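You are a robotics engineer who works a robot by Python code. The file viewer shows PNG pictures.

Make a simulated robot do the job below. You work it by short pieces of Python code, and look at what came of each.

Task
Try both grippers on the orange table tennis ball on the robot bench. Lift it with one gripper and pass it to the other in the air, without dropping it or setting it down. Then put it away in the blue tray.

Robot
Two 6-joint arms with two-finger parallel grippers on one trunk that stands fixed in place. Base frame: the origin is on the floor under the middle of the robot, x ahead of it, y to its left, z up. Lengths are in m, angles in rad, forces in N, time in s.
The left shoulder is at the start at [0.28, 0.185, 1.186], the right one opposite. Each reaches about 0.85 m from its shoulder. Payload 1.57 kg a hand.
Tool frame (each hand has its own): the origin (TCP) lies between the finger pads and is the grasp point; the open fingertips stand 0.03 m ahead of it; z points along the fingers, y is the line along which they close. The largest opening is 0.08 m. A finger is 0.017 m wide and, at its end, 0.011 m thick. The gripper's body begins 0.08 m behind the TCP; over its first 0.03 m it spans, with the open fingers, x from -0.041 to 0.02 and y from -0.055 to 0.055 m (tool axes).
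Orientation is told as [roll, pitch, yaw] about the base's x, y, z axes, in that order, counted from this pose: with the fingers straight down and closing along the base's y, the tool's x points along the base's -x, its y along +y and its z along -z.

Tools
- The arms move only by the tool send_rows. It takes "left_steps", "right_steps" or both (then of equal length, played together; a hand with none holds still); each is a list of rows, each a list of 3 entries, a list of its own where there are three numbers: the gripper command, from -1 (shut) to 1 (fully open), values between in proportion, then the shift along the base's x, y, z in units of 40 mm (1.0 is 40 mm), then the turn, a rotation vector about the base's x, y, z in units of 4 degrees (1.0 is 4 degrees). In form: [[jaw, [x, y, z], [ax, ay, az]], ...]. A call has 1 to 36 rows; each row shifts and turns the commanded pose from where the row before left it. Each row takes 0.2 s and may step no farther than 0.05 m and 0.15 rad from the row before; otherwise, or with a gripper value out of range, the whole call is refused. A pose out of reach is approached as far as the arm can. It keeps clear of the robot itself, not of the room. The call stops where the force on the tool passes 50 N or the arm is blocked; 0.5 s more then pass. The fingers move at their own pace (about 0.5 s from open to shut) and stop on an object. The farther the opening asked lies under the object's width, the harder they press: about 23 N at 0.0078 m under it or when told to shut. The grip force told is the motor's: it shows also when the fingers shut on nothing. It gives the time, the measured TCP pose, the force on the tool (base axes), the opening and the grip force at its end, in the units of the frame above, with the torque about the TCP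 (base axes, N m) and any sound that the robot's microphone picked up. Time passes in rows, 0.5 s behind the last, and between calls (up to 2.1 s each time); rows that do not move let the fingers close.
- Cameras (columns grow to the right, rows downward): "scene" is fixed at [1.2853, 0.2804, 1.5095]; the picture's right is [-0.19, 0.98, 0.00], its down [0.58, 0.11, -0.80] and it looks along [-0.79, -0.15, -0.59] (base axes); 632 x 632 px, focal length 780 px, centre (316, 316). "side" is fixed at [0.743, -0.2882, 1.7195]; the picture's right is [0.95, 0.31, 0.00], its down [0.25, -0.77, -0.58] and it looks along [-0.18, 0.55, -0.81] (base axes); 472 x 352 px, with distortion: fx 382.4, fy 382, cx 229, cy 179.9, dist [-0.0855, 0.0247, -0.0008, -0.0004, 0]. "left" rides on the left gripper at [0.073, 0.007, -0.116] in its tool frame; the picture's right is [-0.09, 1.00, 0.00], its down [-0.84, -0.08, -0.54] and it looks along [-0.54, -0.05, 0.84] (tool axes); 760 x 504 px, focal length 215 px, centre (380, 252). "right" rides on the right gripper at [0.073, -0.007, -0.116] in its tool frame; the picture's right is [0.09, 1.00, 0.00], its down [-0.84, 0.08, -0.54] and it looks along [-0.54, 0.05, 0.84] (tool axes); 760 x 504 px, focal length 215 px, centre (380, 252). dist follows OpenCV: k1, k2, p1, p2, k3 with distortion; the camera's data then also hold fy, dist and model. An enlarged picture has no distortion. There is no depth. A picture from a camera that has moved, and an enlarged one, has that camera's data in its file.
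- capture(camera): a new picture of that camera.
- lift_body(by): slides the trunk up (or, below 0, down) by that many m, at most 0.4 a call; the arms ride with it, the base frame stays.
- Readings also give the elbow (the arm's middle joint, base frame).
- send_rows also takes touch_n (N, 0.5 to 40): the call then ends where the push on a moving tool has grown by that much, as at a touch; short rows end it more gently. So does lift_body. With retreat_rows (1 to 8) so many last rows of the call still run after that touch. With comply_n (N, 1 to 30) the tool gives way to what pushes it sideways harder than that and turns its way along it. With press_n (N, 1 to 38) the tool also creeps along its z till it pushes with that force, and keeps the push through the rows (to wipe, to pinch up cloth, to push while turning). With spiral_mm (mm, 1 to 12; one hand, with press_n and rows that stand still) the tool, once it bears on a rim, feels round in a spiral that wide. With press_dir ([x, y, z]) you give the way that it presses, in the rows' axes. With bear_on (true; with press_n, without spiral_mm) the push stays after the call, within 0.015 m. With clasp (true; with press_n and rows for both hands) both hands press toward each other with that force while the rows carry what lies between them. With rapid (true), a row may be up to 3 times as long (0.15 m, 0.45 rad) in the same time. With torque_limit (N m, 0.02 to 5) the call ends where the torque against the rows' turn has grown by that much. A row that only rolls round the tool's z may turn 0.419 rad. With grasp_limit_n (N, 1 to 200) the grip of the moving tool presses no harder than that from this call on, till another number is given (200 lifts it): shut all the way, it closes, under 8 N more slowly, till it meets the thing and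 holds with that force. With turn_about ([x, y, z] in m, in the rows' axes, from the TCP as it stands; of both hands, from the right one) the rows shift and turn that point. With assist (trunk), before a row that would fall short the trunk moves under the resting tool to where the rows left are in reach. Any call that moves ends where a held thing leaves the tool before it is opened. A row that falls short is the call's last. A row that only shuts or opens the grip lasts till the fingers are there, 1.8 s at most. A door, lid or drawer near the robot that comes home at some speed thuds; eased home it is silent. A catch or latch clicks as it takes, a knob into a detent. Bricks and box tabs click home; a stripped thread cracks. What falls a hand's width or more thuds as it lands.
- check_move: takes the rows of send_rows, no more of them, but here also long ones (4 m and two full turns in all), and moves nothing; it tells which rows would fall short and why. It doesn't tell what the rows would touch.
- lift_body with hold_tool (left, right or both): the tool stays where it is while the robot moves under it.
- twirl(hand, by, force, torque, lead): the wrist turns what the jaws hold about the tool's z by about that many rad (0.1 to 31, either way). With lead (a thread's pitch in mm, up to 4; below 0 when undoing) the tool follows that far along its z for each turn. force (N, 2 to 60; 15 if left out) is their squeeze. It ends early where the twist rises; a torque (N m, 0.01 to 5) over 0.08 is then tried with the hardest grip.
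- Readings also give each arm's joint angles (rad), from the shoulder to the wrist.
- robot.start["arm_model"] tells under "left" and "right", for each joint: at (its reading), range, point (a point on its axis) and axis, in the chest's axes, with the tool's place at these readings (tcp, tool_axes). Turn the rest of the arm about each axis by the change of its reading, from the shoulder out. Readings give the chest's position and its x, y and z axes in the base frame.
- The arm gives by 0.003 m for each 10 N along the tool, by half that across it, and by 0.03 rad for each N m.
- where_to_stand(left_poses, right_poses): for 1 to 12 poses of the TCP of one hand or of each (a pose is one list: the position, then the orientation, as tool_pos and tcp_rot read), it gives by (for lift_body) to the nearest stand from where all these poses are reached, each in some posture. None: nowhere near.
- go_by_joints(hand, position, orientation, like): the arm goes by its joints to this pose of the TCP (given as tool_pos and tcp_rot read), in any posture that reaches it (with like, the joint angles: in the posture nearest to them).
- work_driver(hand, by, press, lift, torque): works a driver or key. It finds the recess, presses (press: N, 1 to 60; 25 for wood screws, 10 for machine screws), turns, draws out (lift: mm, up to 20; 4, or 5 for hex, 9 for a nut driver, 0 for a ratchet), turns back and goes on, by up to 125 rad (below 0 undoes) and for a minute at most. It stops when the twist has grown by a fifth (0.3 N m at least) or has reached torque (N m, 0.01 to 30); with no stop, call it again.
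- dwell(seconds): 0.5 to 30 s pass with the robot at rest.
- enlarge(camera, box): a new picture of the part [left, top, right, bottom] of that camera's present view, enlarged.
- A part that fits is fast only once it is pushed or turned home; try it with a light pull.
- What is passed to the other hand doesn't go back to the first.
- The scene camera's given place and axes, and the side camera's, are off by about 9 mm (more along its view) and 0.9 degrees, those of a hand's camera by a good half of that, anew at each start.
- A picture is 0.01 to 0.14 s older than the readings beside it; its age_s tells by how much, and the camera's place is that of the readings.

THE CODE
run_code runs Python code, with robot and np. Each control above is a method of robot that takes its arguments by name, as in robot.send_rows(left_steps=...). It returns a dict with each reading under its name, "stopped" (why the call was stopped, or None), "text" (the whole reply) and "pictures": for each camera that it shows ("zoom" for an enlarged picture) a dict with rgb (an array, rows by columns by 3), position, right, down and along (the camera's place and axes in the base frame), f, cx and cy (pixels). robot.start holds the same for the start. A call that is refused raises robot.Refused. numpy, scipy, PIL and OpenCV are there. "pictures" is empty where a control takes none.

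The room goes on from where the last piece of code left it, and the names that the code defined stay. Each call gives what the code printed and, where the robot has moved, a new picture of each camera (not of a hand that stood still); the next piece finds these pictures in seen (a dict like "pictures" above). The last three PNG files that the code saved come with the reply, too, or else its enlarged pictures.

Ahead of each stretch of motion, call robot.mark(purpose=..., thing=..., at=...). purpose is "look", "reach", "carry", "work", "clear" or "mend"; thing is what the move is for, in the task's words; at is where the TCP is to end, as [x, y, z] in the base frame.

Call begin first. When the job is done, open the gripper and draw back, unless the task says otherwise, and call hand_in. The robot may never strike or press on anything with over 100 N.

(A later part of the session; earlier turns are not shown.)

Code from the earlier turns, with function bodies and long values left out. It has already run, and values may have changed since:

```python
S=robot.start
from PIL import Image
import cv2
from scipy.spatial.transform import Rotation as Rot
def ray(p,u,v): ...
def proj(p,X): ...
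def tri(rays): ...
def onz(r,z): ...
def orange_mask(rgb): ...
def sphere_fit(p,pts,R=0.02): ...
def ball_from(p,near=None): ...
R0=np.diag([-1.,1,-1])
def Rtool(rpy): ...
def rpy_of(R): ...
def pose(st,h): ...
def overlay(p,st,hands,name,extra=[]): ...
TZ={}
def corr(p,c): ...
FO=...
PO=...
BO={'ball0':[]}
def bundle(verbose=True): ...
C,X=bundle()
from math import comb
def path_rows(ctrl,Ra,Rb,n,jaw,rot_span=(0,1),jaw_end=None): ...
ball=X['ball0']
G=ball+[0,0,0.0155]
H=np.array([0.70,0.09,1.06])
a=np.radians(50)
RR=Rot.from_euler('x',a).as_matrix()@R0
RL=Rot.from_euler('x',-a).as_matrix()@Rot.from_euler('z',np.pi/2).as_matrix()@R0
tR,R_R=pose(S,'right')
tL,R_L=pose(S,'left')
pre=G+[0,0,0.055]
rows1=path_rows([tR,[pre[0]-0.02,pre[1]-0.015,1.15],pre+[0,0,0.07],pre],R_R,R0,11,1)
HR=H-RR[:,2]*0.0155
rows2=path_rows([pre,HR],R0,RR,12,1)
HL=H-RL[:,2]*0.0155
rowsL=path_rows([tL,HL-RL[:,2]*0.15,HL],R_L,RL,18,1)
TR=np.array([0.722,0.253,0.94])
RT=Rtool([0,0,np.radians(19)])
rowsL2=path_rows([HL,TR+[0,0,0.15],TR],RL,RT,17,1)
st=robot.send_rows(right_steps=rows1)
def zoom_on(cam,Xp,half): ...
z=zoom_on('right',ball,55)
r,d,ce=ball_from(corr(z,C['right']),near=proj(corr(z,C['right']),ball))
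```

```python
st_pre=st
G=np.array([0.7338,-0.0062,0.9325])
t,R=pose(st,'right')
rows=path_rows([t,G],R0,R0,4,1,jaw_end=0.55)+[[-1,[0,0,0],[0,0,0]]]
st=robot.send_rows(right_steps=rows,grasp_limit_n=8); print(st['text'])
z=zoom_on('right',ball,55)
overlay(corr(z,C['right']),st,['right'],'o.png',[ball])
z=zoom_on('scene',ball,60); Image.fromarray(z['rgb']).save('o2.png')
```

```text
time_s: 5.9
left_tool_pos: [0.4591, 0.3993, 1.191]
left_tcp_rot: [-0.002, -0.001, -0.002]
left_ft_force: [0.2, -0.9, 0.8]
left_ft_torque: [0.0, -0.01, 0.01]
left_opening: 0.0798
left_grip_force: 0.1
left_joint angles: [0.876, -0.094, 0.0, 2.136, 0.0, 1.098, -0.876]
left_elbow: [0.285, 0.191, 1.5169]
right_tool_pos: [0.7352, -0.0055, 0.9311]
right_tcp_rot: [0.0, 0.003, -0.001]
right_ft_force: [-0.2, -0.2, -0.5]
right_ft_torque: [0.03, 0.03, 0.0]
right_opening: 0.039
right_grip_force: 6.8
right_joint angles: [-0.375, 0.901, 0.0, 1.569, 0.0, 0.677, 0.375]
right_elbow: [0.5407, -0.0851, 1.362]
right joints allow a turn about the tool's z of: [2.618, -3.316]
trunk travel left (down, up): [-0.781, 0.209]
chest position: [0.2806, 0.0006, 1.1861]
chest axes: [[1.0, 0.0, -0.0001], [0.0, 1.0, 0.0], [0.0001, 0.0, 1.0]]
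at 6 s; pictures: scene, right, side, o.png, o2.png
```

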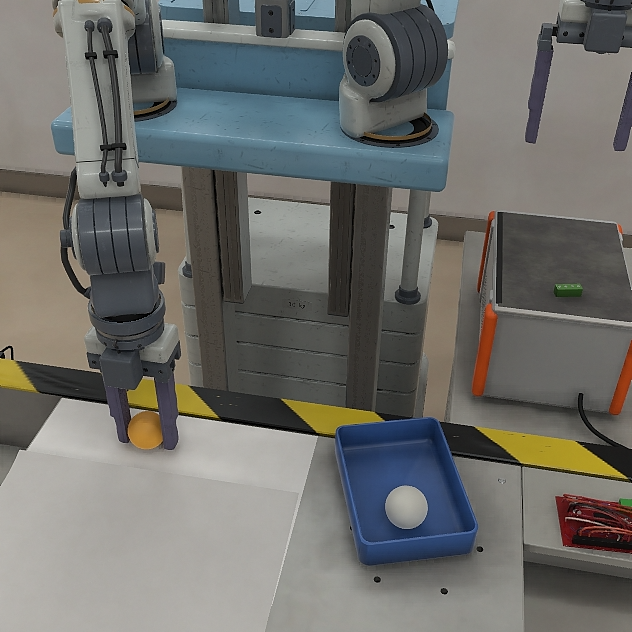

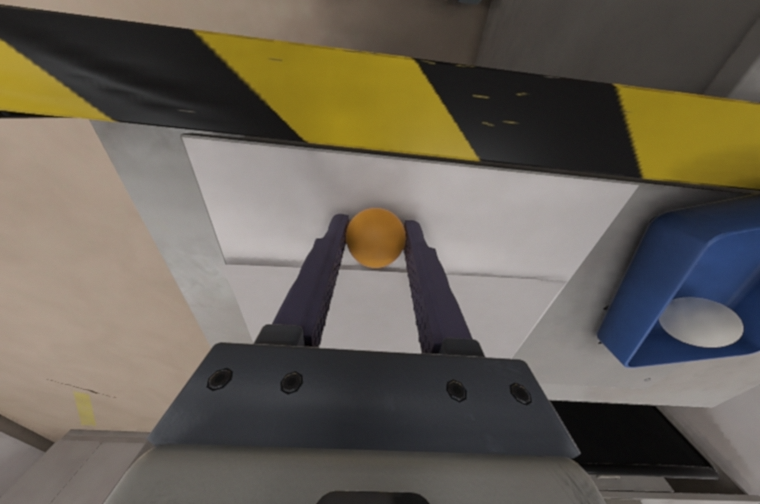

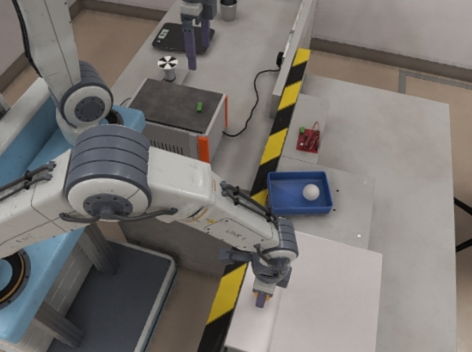

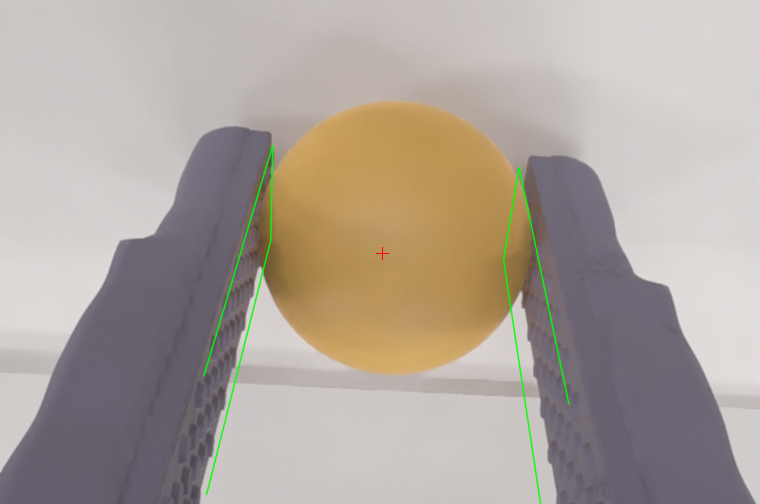

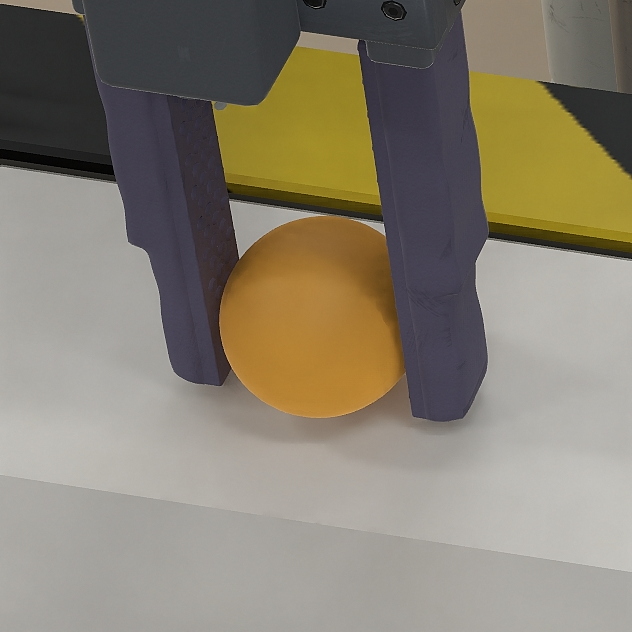

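```python
def in_tool(p,h):
    # picture p of hand h, with the calibrated camera given in the tool's frame
    q0=corr(TZ[h],C[h]); t,R=pose(S,h); q=dict(p)
    q['position']=R.T@(q0['position']-t)
    for k in('right','down','along'): q[k]=R.T@q0[k]
    return q
def ball_robust(p,near):
    m=orange_mask(p['rgb'])
    cs,_=cv2.findContours(m,cv2.RETR_EXTERNAL,cv2.CHAIN_APPROX_NONE)
    rad=p['f']*0.02/np.linalg.norm(near-p['position']); uv=proj(p,near)
    pts=np.vstack([c[:,0] for c in cs if len(c)>40]).astype(float)+0.5
    pts=pts[np.linalg.norm(pts-uv,axis=1)<1.5*rad]
    pts+=(pts-uv)/np.linalg.norm(pts-uv,axis=1)[:,None]*0.5
    D=np.array([ray(p,u,v)[1] for u,v in pts]); rng=np.random.default_rng(0); best=None
    for _ in range(600):
        try: a_=np.linalg.solve(D[rng.choice(len(D),3,replace=False)],np.ones(3))
        except Exception: continue
        na=np.linalg.norm(a_)
        if na<=1: continue
        th=np.arccos(1/na)
        if abs(th*p['f']/rad-1)>0.2: continue
        inl=np.abs(np.arccos(np.clip(D@a_/na,-1,1))-th)*p['f']<1.2
        if best is None or inl.sum()>best.sum(): best=inl
    n,d=sphere_fit(p,pts[best])
    return p['position']+n*d*0.995,(p['position'],n),best.mean()
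z=zoom_on('right',ball,55)
bR,_,fr=ball_robust(in_tool(z,'right'),np.array([0,0,.015])); print('ball in right tool',bR,fr)
tR,R_R=pose(st,'right'); tL,R_L=pose(st,'left')
HR=H-RR@np.array([bR[0],0,bR[2]])
HL=H-RL[:,2]*0.0155; preL=HL-RL[:,2]*0.06
rowsR=path_rows([G,G+[0,0,0.10],HR+[0,-0.04,0],HR],R0,RR,13,-1,rot_span=(0.2,1))+[[-1,[0,0,0],[0,0,0]]]*4
rowsL=path_rows([tL,preL-RL[:,2]*0.11+[-0.02,0,0],preL],R0,RL,17,1)
ck=robot.check_move(left_steps=rowsL,right_steps=rowsR)['text']; print(ck)
if ck.startswith('every row') and abs(bR[0])<0.004:
    robot.mark(purpose='carry',thing='orange table tennis ball',at=HR.tolist())
    st=robot.send_rows(left_steps=rowsL,right_steps=rowsR); print(st['text'])
    zL=zoom_on('left',H,60); zC=zoom_on('scene',H,90); zR=zoom_on('right',H,60)
```

```text
ball in right tool [ 0.00038642 -0.00010622  0.01284216] 0.8503225806451613
every row is in reach
time_s: 10.5
left_tool_pos: [0.6994, 0.1479, 1.1085]
left_tcp_rot: [-0.003, 0.872, 1.571]
left_ft_force: [-0.2, 0.5, 0.8]
left_ft_torque: [-0.01, 0.04, -0.02]
left_opening: 0.0798
left_grip_force: 0.1
left_joint angles: [0.312, 0.593, 0.0, 1.782, 0.871, 1.265, 0.763]
left_elbow: [0.4821, 0.251, 1.4371]
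right_tool_pos: [0.6996, 0.0796, 1.0675]
right_tcp_rot: [0.873, 0.004, -0.001]
right_ft_force: [0.3, -0.3, 0.4]
right_ft_torque: [0.03, 0.02, 0.0]
right_opening: 0.039
right_grip_force: 6.7
right_joint angles: [-0.218, 0.653, 0.0, 1.85, 1.244, 0.909, -0.737]
right_elbow: [0.4989, -0.1374, 1.4249]
left joints allow a turn about the tool's z of: [3.665, -2.094]
right joints allow a turn about the tool's z of: [3.665, -2.269]
trunk travel left (down, up): [-0.781, 0.209]
chest position: [0.2806, 0.0005, 1.1861]
chest axes: [[1.0, 0.0, -0.0001], [0.0, 1.0, 0.0], [0.0001, 0.0, 1.0]]
at 11 s; pictures: scene, right, left, side, 039_zoom.png, 041_zoom.png, 043_zoom.png
```

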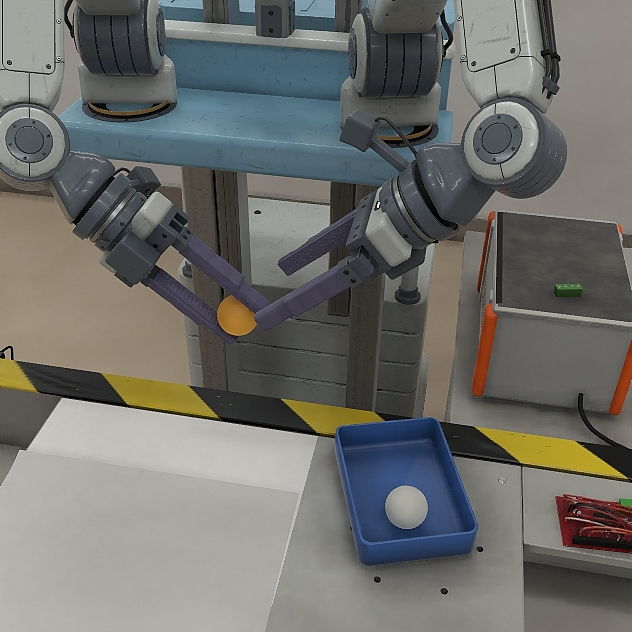

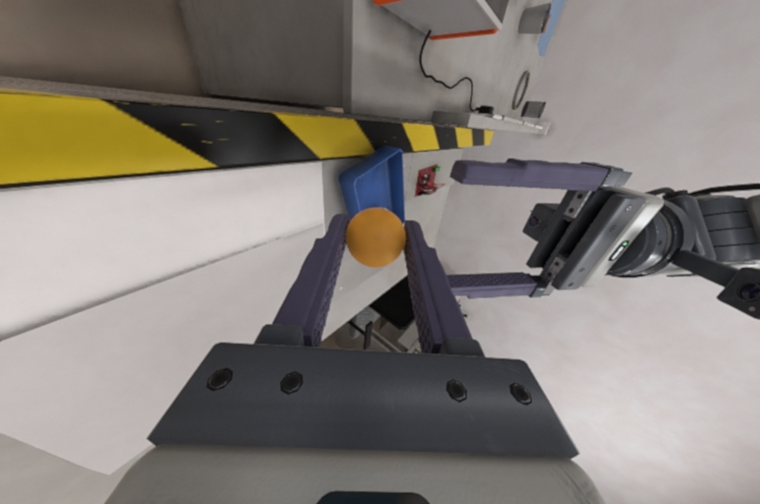

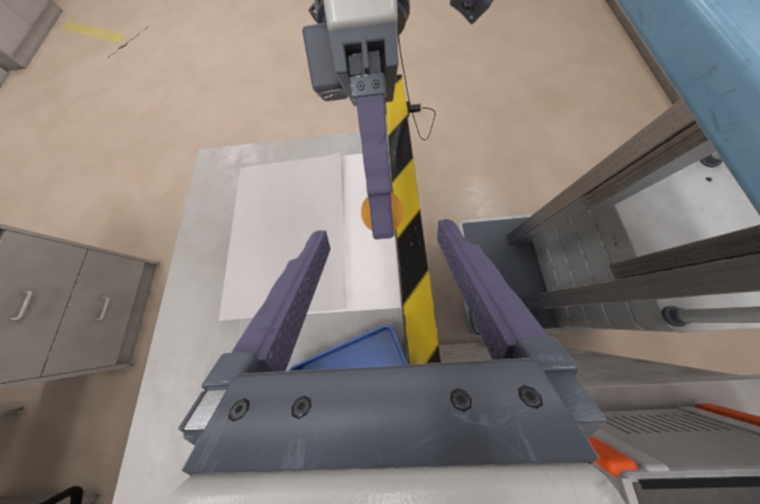

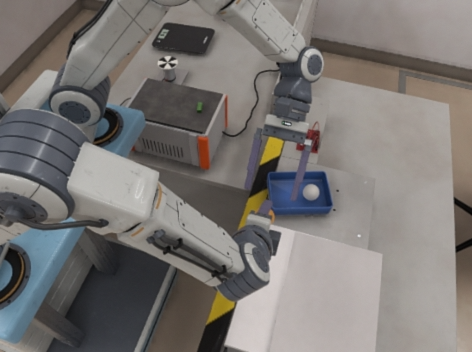

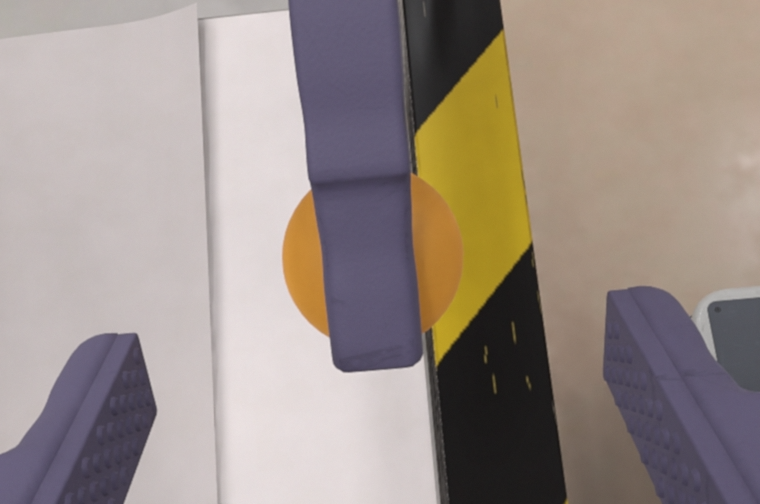

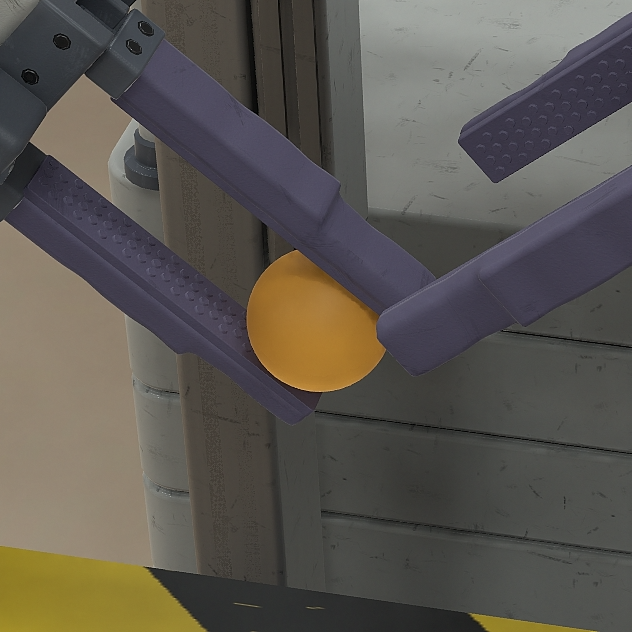

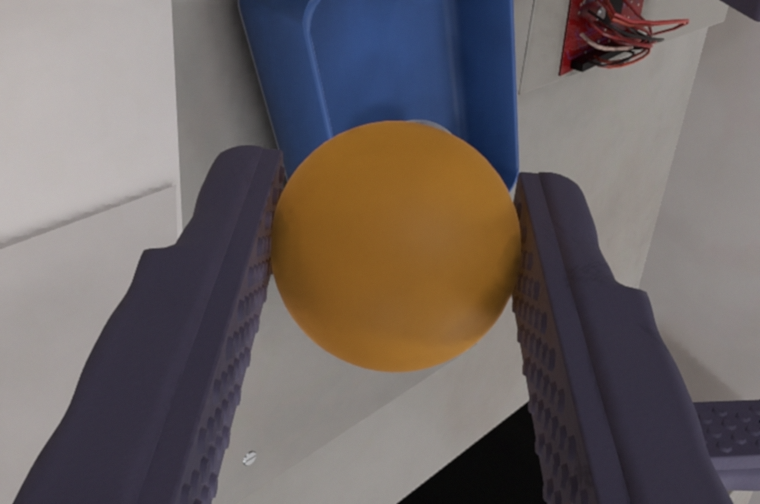

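```python
tR,R_R=pose(st,'right'); tL,R_L=pose(st,'left')
b1,_,f1=ball_robust(in_tool(zR,'right'),np.array([0,0,.013])); w1=tR+R_R@b1
b2,_,f2=ball_robust(in_tool(zL,'left'),np.array([0,0,.075])); w2=tL+R_L@b2
w3,_,f3=ball_robust(corr(zC,C['scene']),H)
print(b1,w1,R_L.T@(w1-tL),f1); print(b2,w2,f2); print(w3,R_L.T@(w3-tL),f3)
print(preL,tL)
overlay(corr(zC,C['scene']),st,['right','left'],'o.png',[w1,w2])
```

```text
[ 4.30229559e-04 -7.55578475e-05  1.29194007e-02] [0.69914619 0.08945153 1.05914278] [-0.00018906  0.00049521  0.0764993 ] 0.8695652173913043
[-0.00017701  0.00077706  0.07467713] [0.6988586  0.09083815 1.06032365] 0.5087719298245614
[0.70249335 0.0915296  1.06166257] [ 0.00040376 -0.00286199  0.0732979 ] 0.7201946472019465
[0.7        0.14783636 1.10853046] [0.6994 0.1479 1.1085]
at 11 s; pictures: o.png
```

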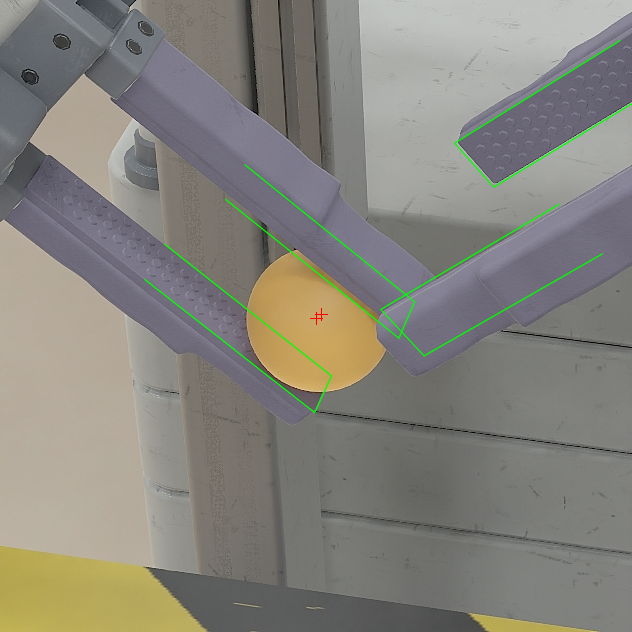

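```python
HL=tL+R_L@np.array([0,0.0005,0.0753-0.0165])
robot.mark(purpose='reach',thing='orange table tennis ball',at=HL.tolist())
rows=path_rows([tL,HL],RL,RL,4,1,jaw_end=0.55)+[[-1,[0,0,0],[0,0,0]]]
st=robot.send_rows(left_steps=rows,grasp_limit_n=8); print(st['text'])
zL=zoom_on('left',H,60); zC=zoom_on('scene',H,70); zR=zoom_on('right',H,60)
```

```text
time_s: 14.4
left_tool_pos: [0.6997, 0.1042, 1.0707]
left_tcp_rot: [0.005, 0.874, 1.571]
left_ft_force: [-0.9, -0.2, 0.2]
left_ft_torque: [-0.02, 0.01, -0.02]
left_opening: 0.0389
left_grip_force: 6.7
left_joint angles: [0.215, 0.649, 0.0, 1.847, 0.963, 1.147, 0.703]
left_elbow: [0.5045, 0.2319, 1.424]
right_tool_pos: [0.6998, 0.0796, 1.0674]
right_tcp_rot: [0.873, 0.004, -0.002]
right_ft_force: [1.4, 0.0, -0.5]
right_ft_torque: [-0.01, -0.01, -0.03]
right_opening: 0.039
right_grip_force: 6.8
right_joint angles: [-0.218, 0.653, 0.0, 1.85, 1.244, 0.908, -0.735]
right_elbow: [0.4989, -0.1374, 1.4249]
left joints allow a turn about the tool's z of: [3.665, -2.269]
trunk travel left (down, up): [-0.781, 0.209]
chest position: [0.2806, 0.0005, 1.1861]
chest axes: [[1.0, 0.0, -0.0001], [0.0, 1.0, 0.0], [0.0001, 0.0, 1.0]]
at 14 s; pictures: scene, left, side, 047_zoom.png, 049_zoom.png, 051_zoom.png
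```

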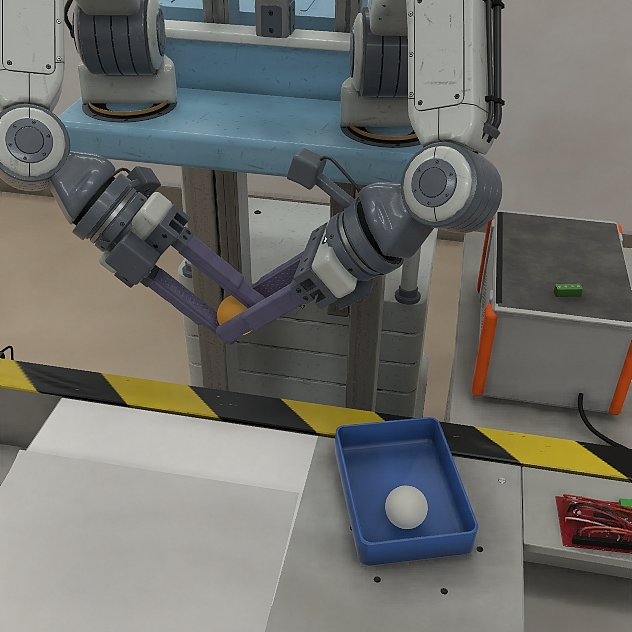

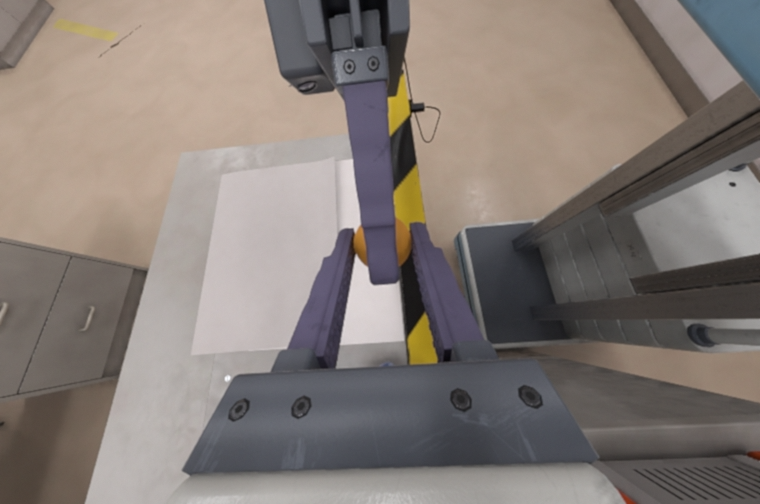

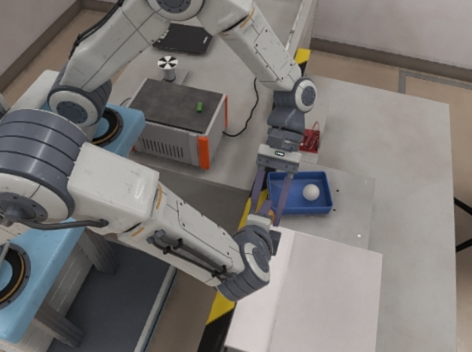

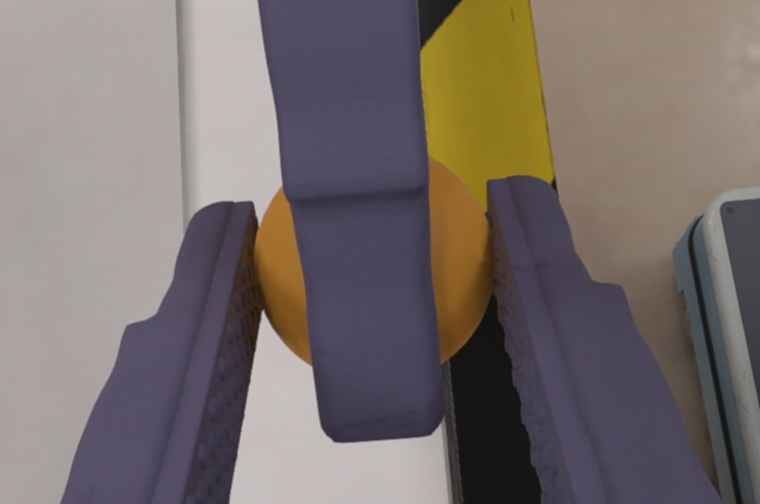

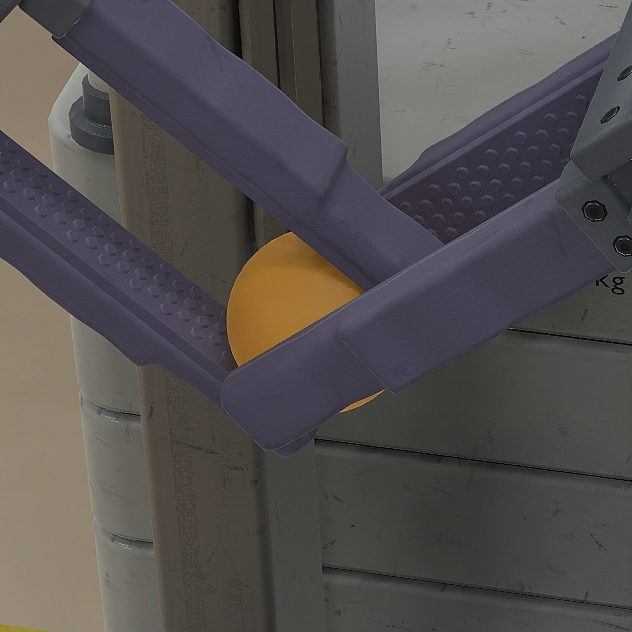

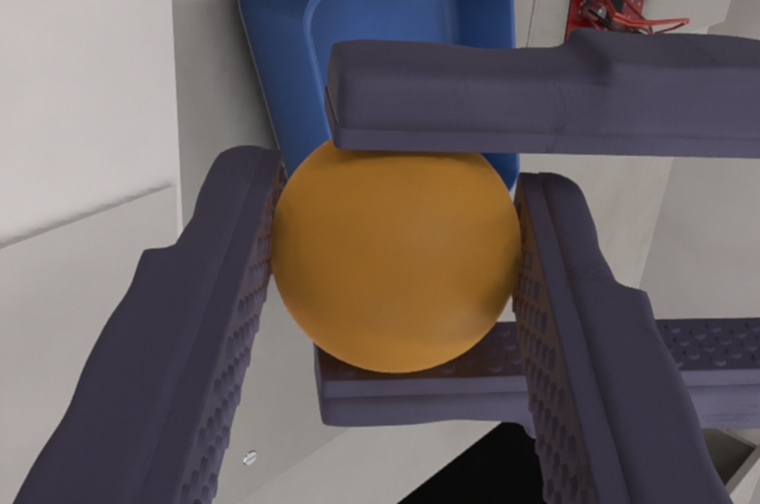

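```python
tR,R_R=pose(st,'right')
back=tR-RR[:,2]*0.14
rows=[[1,[0,0,0],[0,0,0]]]+path_rows([tR,back],RR,RR,6,1)
ck=robot.check_move(right_steps=rows)['text']; print(ck)
if ck.startswith('every row'):
    robot.mark(purpose='clear',thing='orange table tennis ball',at=back.tolist())
    st=robot.send_rows(right_steps=rows); print(st['text'])
    zL=zoom_on('left',H,60)
    bL,_,f2=ball_robust(in_tool(zL,'left'),np.array([0,0,.017])); print(bL,f2)
    rim=np.array([X[k] for k in('r1','r2','r3','r4')]); cen=rim.mean(0)
    ax=(rim[2]+rim[3]-rim[0]-rim[1]); ax[2]=0; print(np.linalg.norm(ax)/2); ax/=np.linalg.norm(ax)
    print(cen,np.degrees(np.arctan2(ax[1],ax[0])),(X['white']-cen)@ax)
```

```text
every row is in reach
time_s: 16.5
left_tool_pos: [0.6999, 0.1042, 1.0705]
left_tcp_rot: [0.005, 0.874, 1.571]
left_ft_force: [-0.1, 0.1, 0.5]
left_ft_torque: [0.02, 0.04, 0.0]
left_opening: 0.0389
left_grip_force: 6.0
left_joint angles: [0.215, 0.649, 0.0, 1.847, 0.963, 1.147, 0.703]
left_elbow: [0.5045, 0.2319, 1.424]
right_tool_pos: [0.6999, -0.0277, 1.1582]
right_tcp_rot: [0.873, 0.004, -0.002]
right_ft_force: [0.4, 0.7, -0.5]
right_ft_torque: [-0.01, 0.02, 0.02]
right_opening: 0.0799
right_grip_force: 0.0
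right_joint angles: [0.035, 0.456, 0.0, 1.824, 0.984, 1.161, -0.593]
right_elbow: [0.4569, -0.1928, 1.4661]
right joints allow a turn about the tool's z of: [3.491, -2.269]
trunk travel left (down, up): [-0.781, 0.209]
chest position: [0.2806, 0.0005, 1.1861]
chest axes: [[1.0, 0.0001, -0.0001], [-0.0001, 1.0, 0.0], [0.0001, 0.0, 1.0]]
[0.00023495 0.00025009 0.01761795] 0.7021822849807445
0.14289299752353823
[0.75651993 0.26509802 0.93460924] 19.52483039349059 0.029858706832271258
at 17 s; pictures: scene, right, side, 056_zoom.png
```

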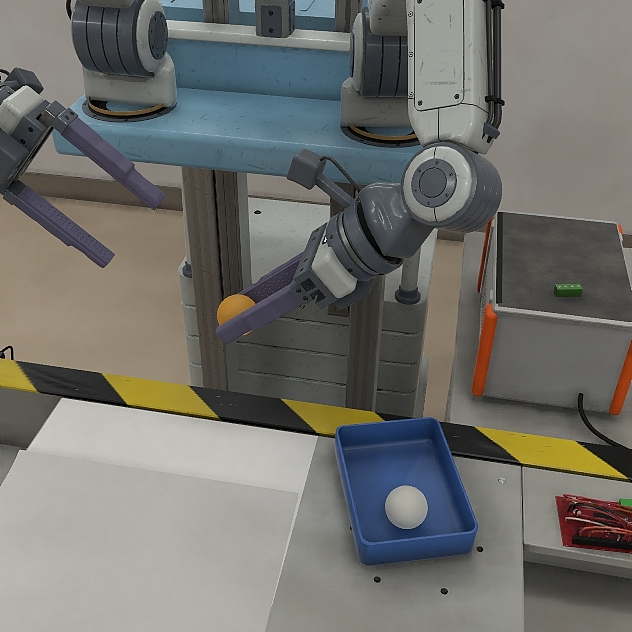

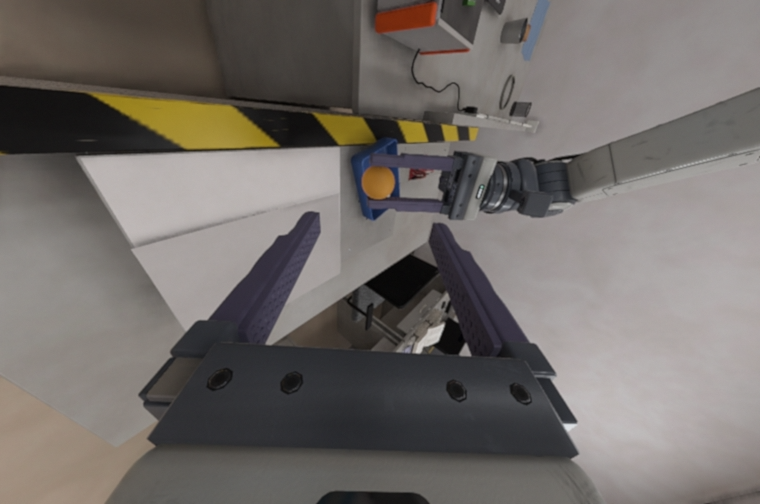

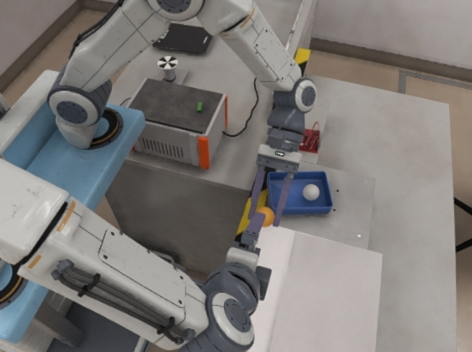

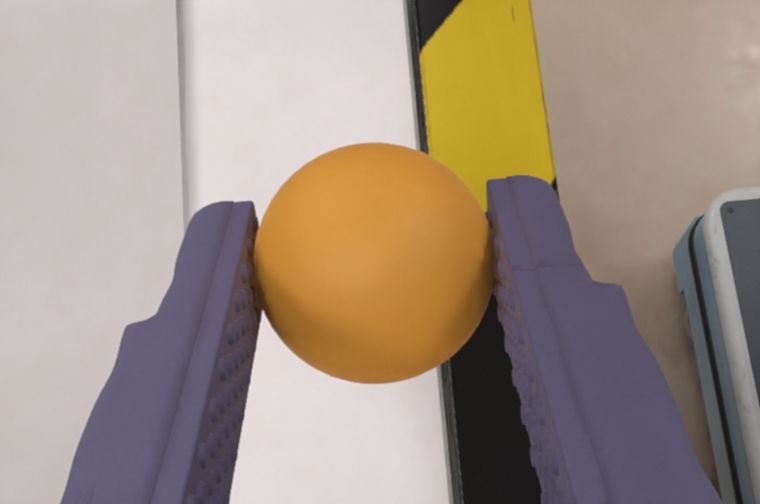

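```python
tL,R_L=pose(st,'left')
RT=Rtool([0,0,np.radians(20)])
spot=cen-0.029*ax; spot[2]=X['white'][2]
TP=spot-RT@bL; above=TP+[0,0,0.010]
rows=path_rows([tL,[0.715,0.21,1.075],above+[0,0,0.11],above+[0,0,0.07],above],R_L,RT,18,-1,rot_span=(0,0.78))
ck=robot.check_move(left_steps=rows)['text']; print(ck,TP)
if ck.startswith('every row'):
    robot.mark(purpose='carry',thing='orange table tennis ball to the blue tray',at=TP.tolist())
    st=robot.send_rows(left_steps=rows); print(st['text'])
    zL=zoom_on('left',(spot+X['white'])/2,80); zC=zoom_on('scene',cen,90)
```

```text
every row is in reach [0.72949384 0.25525113 0.94169192]
time_s: 20.8
left_tool_pos: [0.7294, 0.2552, 0.9527]
left_tcp_rot: [-0.007, -0.003, 0.351]
left_ft_force: [-0.4, -0.4, -0.2]
left_ft_torque: [0.05, 0.03, 0.0]
left_opening: 0.0389
left_grip_force: 6.7
left_joint angles: [0.159, 0.778, 0.0, 1.745, 0.01, 0.613, 0.185]
left_elbow: [0.5323, 0.2244, 1.3954]
right_tool_pos: [0.6998, -0.0276, 1.158]
right_tcp_rot: [0.873, 0.004, -0.002]
right_ft_force: [-0.1, -0.3, 0.2]
right_ft_torque: [0.04, -0.03, 0.02]
right_opening: 0.0799
right_grip_force: 0.0
right_joint angles: [0.035, 0.456, 0.0, 1.824, 0.984, 1.161, -0.593]
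right_elbow: [0.4555, -0.1906, 1.4658]
left joints allow a turn about the tool's z of: [3.142, -2.793]
trunk travel left (down, up): [-0.781, 0.209]
chest position: [0.2806, 0.0005, 1.1861]
chest axes: [[1.0, 0.0, -0.0001], [0.0, 1.0, 0.0], [0.0001, 0.0, 1.0]]
at 21 s; pictures: scene, left, side, 061_zoom.png, 063_zoom.png
```

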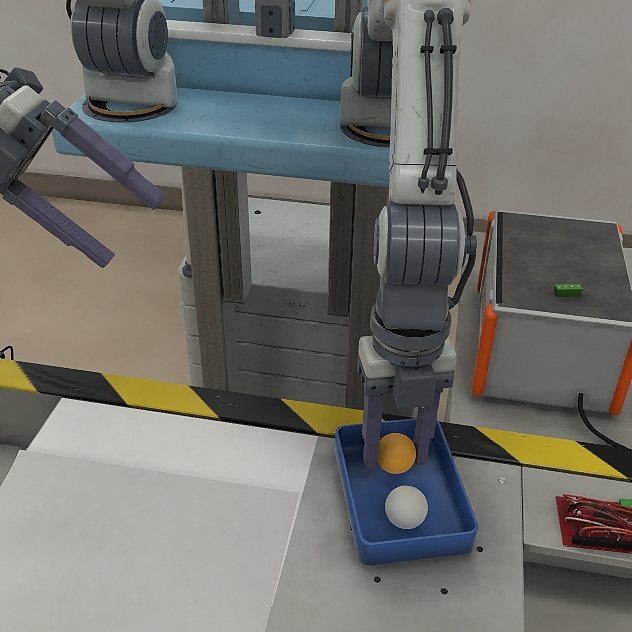

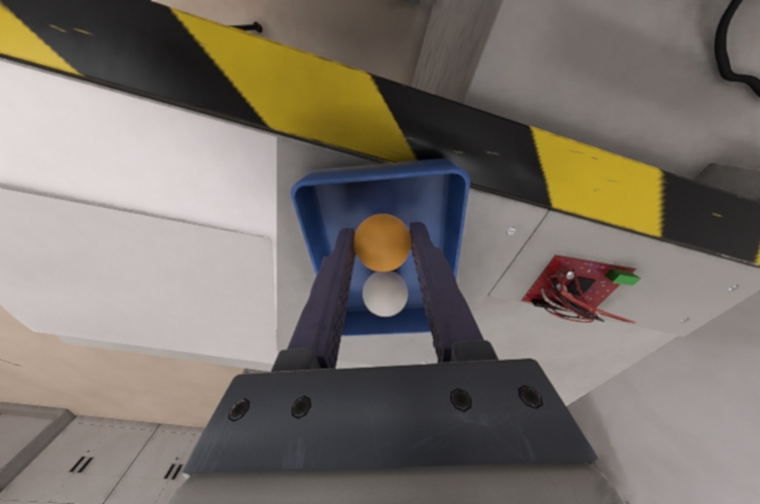

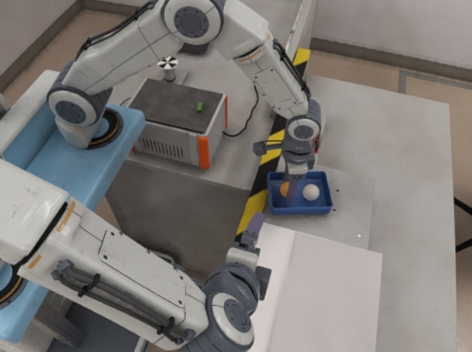

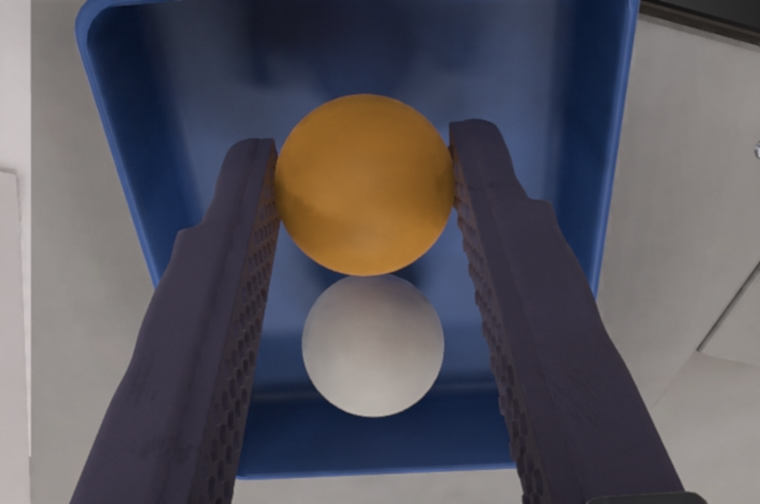

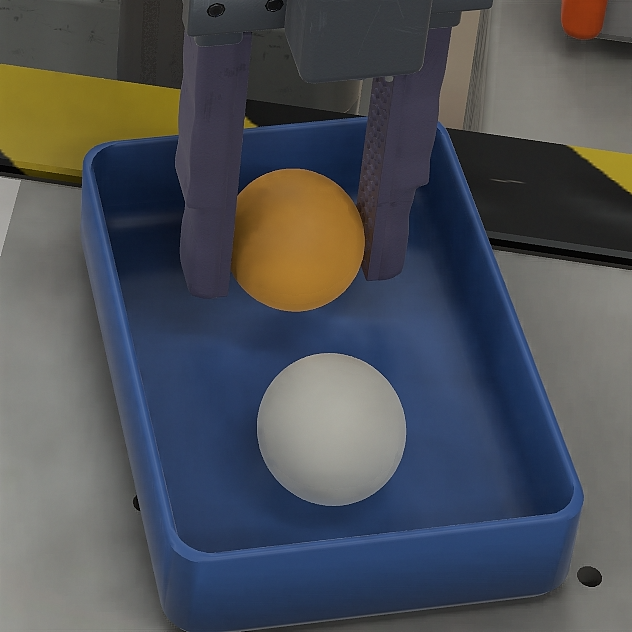

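```python
q=in_tool(zL,'left')
n,d=sphere_fit(q,[(302,344),(444.5,344),(373,417),(323,294.5),(423,395)])
tL,R_L=pose(st,'left'); wt=q['position']+n*d*0.995; print(wt,tL+R_L@wt,wt[2]-bL[2])
dz=np.clip(wt[2]-bL[2],0.010,0.014)+0.002
steps=np.array([0.3,0.25,0.15,0.1,0.1,0.1])*dz
st=robot.send_rows(left_steps=[[-1,[0,0,-s/0.04],[0,0,0]] for s in steps],touch_n=2.5); print(st['text'])
zC=zoom_on('scene',cen,90)
```

```text
[-0.05787922 -0.00241289  0.02903339] [0.78473129 0.2726743  0.92385798] 0.011415439092205631
time_s: 22.6
left_tool_pos: [0.7287, 0.2543, 0.941]
left_tcp_rot: [-0.007, -0.003, 0.351]
left_ft_force: [0.7, -0.4, -0.1]
left_ft_torque: [0.0, 0.02, 0.01]
left_opening: 0.0389
left_grip_force: 6.8
left_joint angles: [0.157, 0.805, 0.0, 1.744, 0.01, 0.588, 0.185]
left_elbow: [0.5371, 0.2274, 1.3887]
right_tool_pos: [0.6998, -0.0276, 1.158]
right_tcp_rot: [0.873, 0.004, -0.002]
right_ft_force: [-0.4, 0.4, -0.5]
right_ft_torque: [0.02, 0.01, -0.02]
right_opening: 0.0799
right_grip_force: 0.1
right_joint angles: [0.035, 0.456, 0.0, 1.824, 0.984, 1.161, -0.593]
right_elbow: [0.4555, -0.1906, 1.4658]
left joints allow a turn about the tool's z of: [3.142, -2.793]
trunk travel left (down, up): [-0.781, 0.209]
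chest position: [0.2806, 0.0005, 1.1861]
chest axes: [[1.0, 0.0, -0.0001], [0.0, 1.0, 0.0], [0.0001, 0.0, 1.0]]
stopped in row 6 (left hand): the force on the tool changed by as much as was asked; the commanded pose now lies on the row's line, as far along as the tool got
at 23 s; pictures: scene, left, side, 067_zoom.png
```

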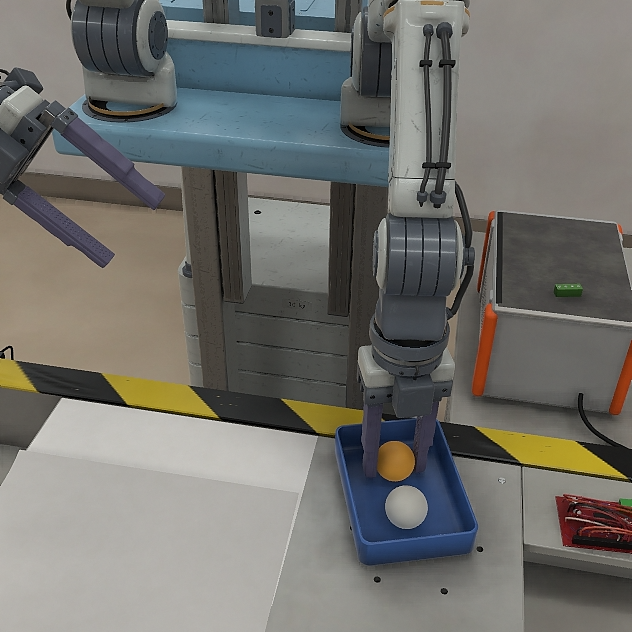

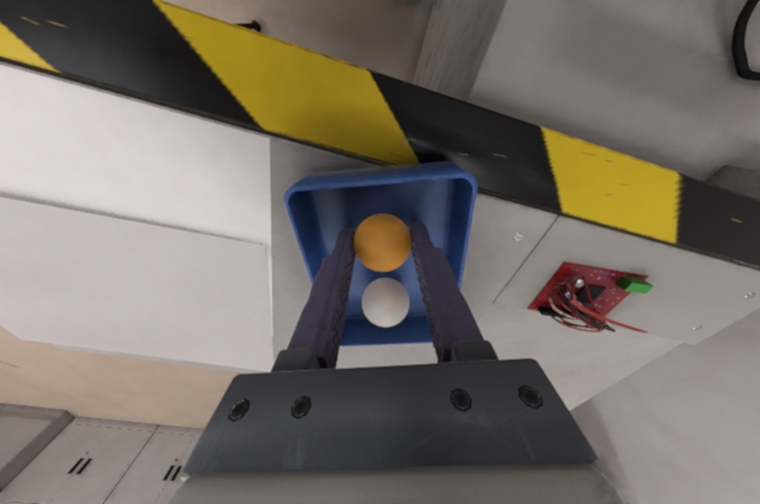

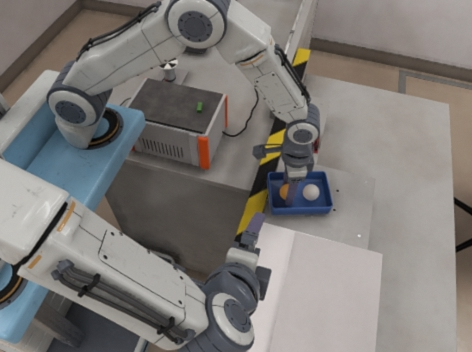

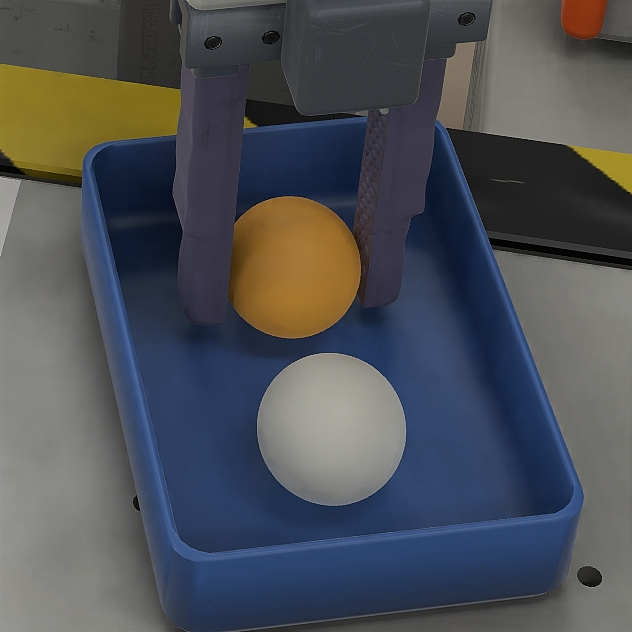

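```python
tL,R_L=pose(st,'left'); up=tL+[-0.03,0.01,0.18]
rows=path_rows([tL,tL+[0,0,0.08],tL+[0,0,0.14],up],RT,RT,7,0.4)
for r in rows[3:]: r[0]=1
rows=[[0.4,[0,0,0],[0,0,0]]]+rows
robot.mark(purpose='clear',thing='orange table tennis ball in the blue tray',at=up.tolist())
st=robot.send_rows(left_steps=rows); print(st['text'])
zC=zoom_on('scene',cen,90); zL=zoom_on('left',cen,70)
print(ball_robust(corr(zC,C['scene']),spot)[0],ball_robust(corr(zL,C['left']),spot)[0])
```

```text
time_s: 25.6
left_tool_pos: [0.6996, 0.2629, 1.1199]
left_tcp_rot: [-0.007, -0.003, 0.351]
left_ft_force: [0.3, 0.1, 1.0]
left_ft_torque: [-0.01, -0.02, -0.01]
left_opening: 0.0801
left_grip_force: 0.0
left_joint angles: [0.19, 0.401, 0.0, 1.742, 0.007, 0.991, 0.155]
left_elbow: [0.4391, 0.2161, 1.4744]
right_tool_pos: [0.6998, -0.0276, 1.158]
right_tcp_rot: [0.873, 0.004, -0.002]
right_ft_force: [0.5, 0.9, 0.8]
right_ft_torque: [-0.04, -0.01, -0.01]
right_opening: 0.0799
right_grip_force: 0.1
right_joint angles: [0.035, 0.456, 0.0, 1.824, 0.984, 1.161, -0.593]
right_elbow: [0.4555, -0.1906, 1.4658]
left joints allow a turn about the tool's z of: [3.142, -2.793]
trunk travel left (down, up): [-0.781, 0.209]
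chest position: [0.2806, 0.0005, 1.1861]
chest axes: [[1.0, 0.0, -0.0001], [0.0, 1.0, 0.0], [0.0001, 0.0, 1.0]]
[0.75195645 0.24631042 0.91997168] [0.75686147 0.24368656 0.92795766]
at 26 s; pictures: scene, left, side, 071_zoom.png, 073_zoom.png
```

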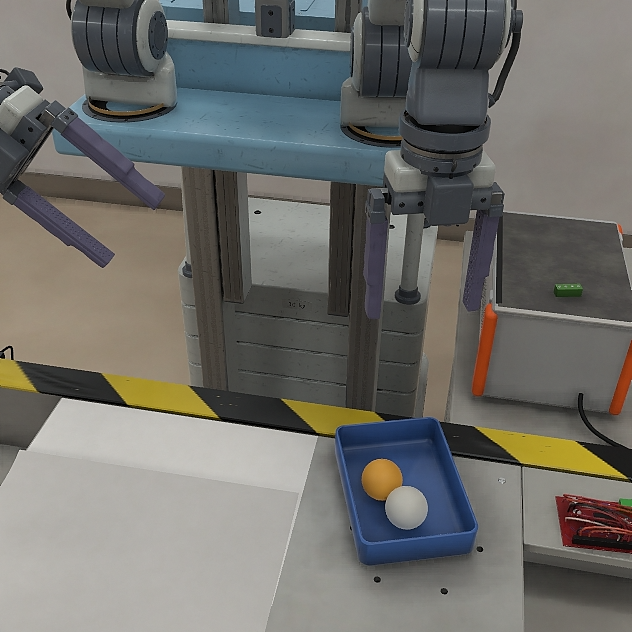

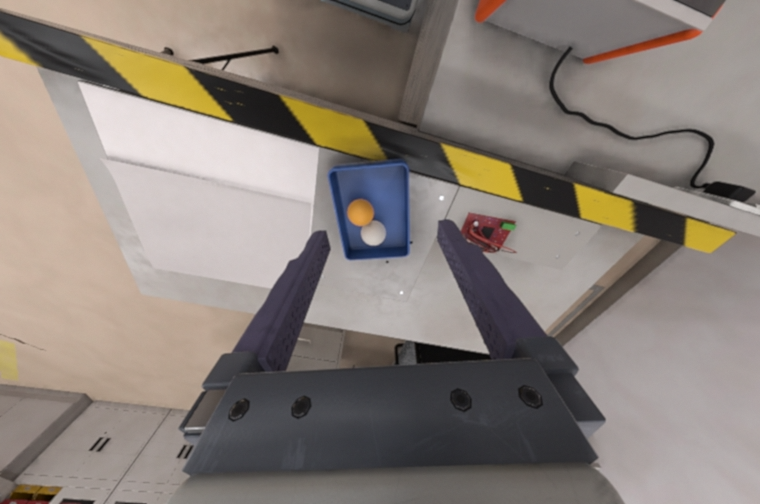

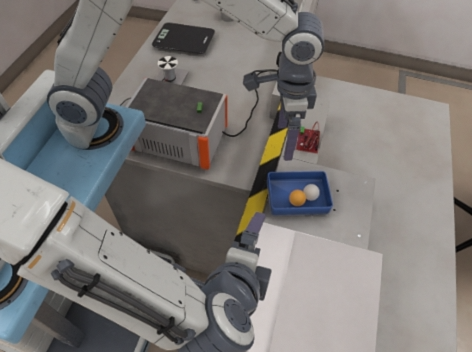

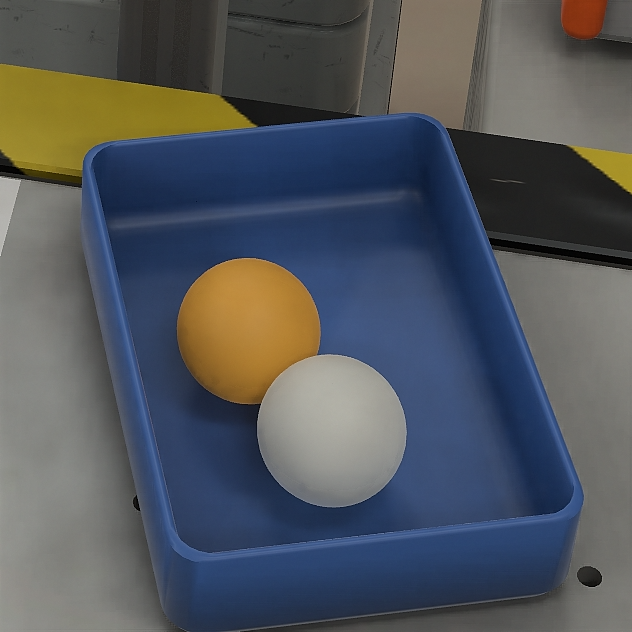

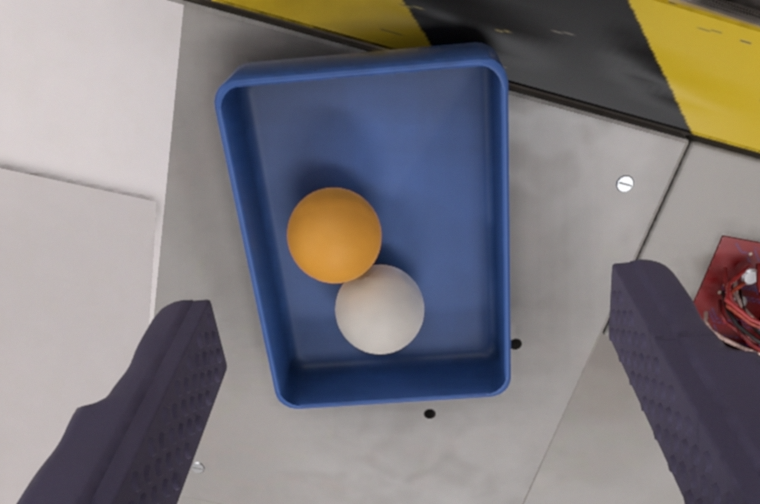

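```python
zC2=zoom_on('scene',cen,90)
print(ball_robust(corr(zC2,C['scene']),np.array([0.755,0.245,0.924]))[0])
```

```text
[0.76536393 0.23640976 0.91988327]
at 27 s; pictures: 076_zoom.png
```

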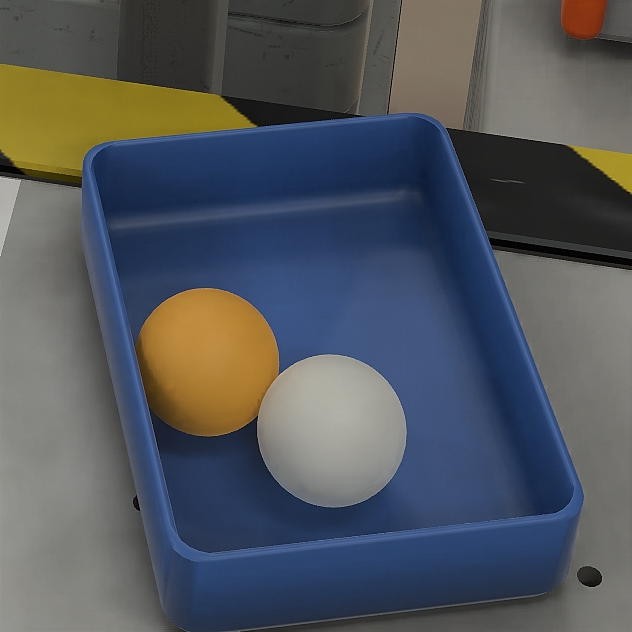

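```python
g=np.array([0.765,0.236,0.922])
print(ball_robust(corr(zoom_on('scene',cen,90),C['scene']),g)[0])
robot.dwell(seconds=1.5)
print(ball_robust(corr(zoom_on('scene',cen,90),C['scene']),g)[0])
```

```text
[0.76478233 0.2364098  0.91930496]
[0.76558385 0.23602279 0.91899389]
at 29 s; pictures: scene, side, 078_zoom.png, 081_zoom.png
```

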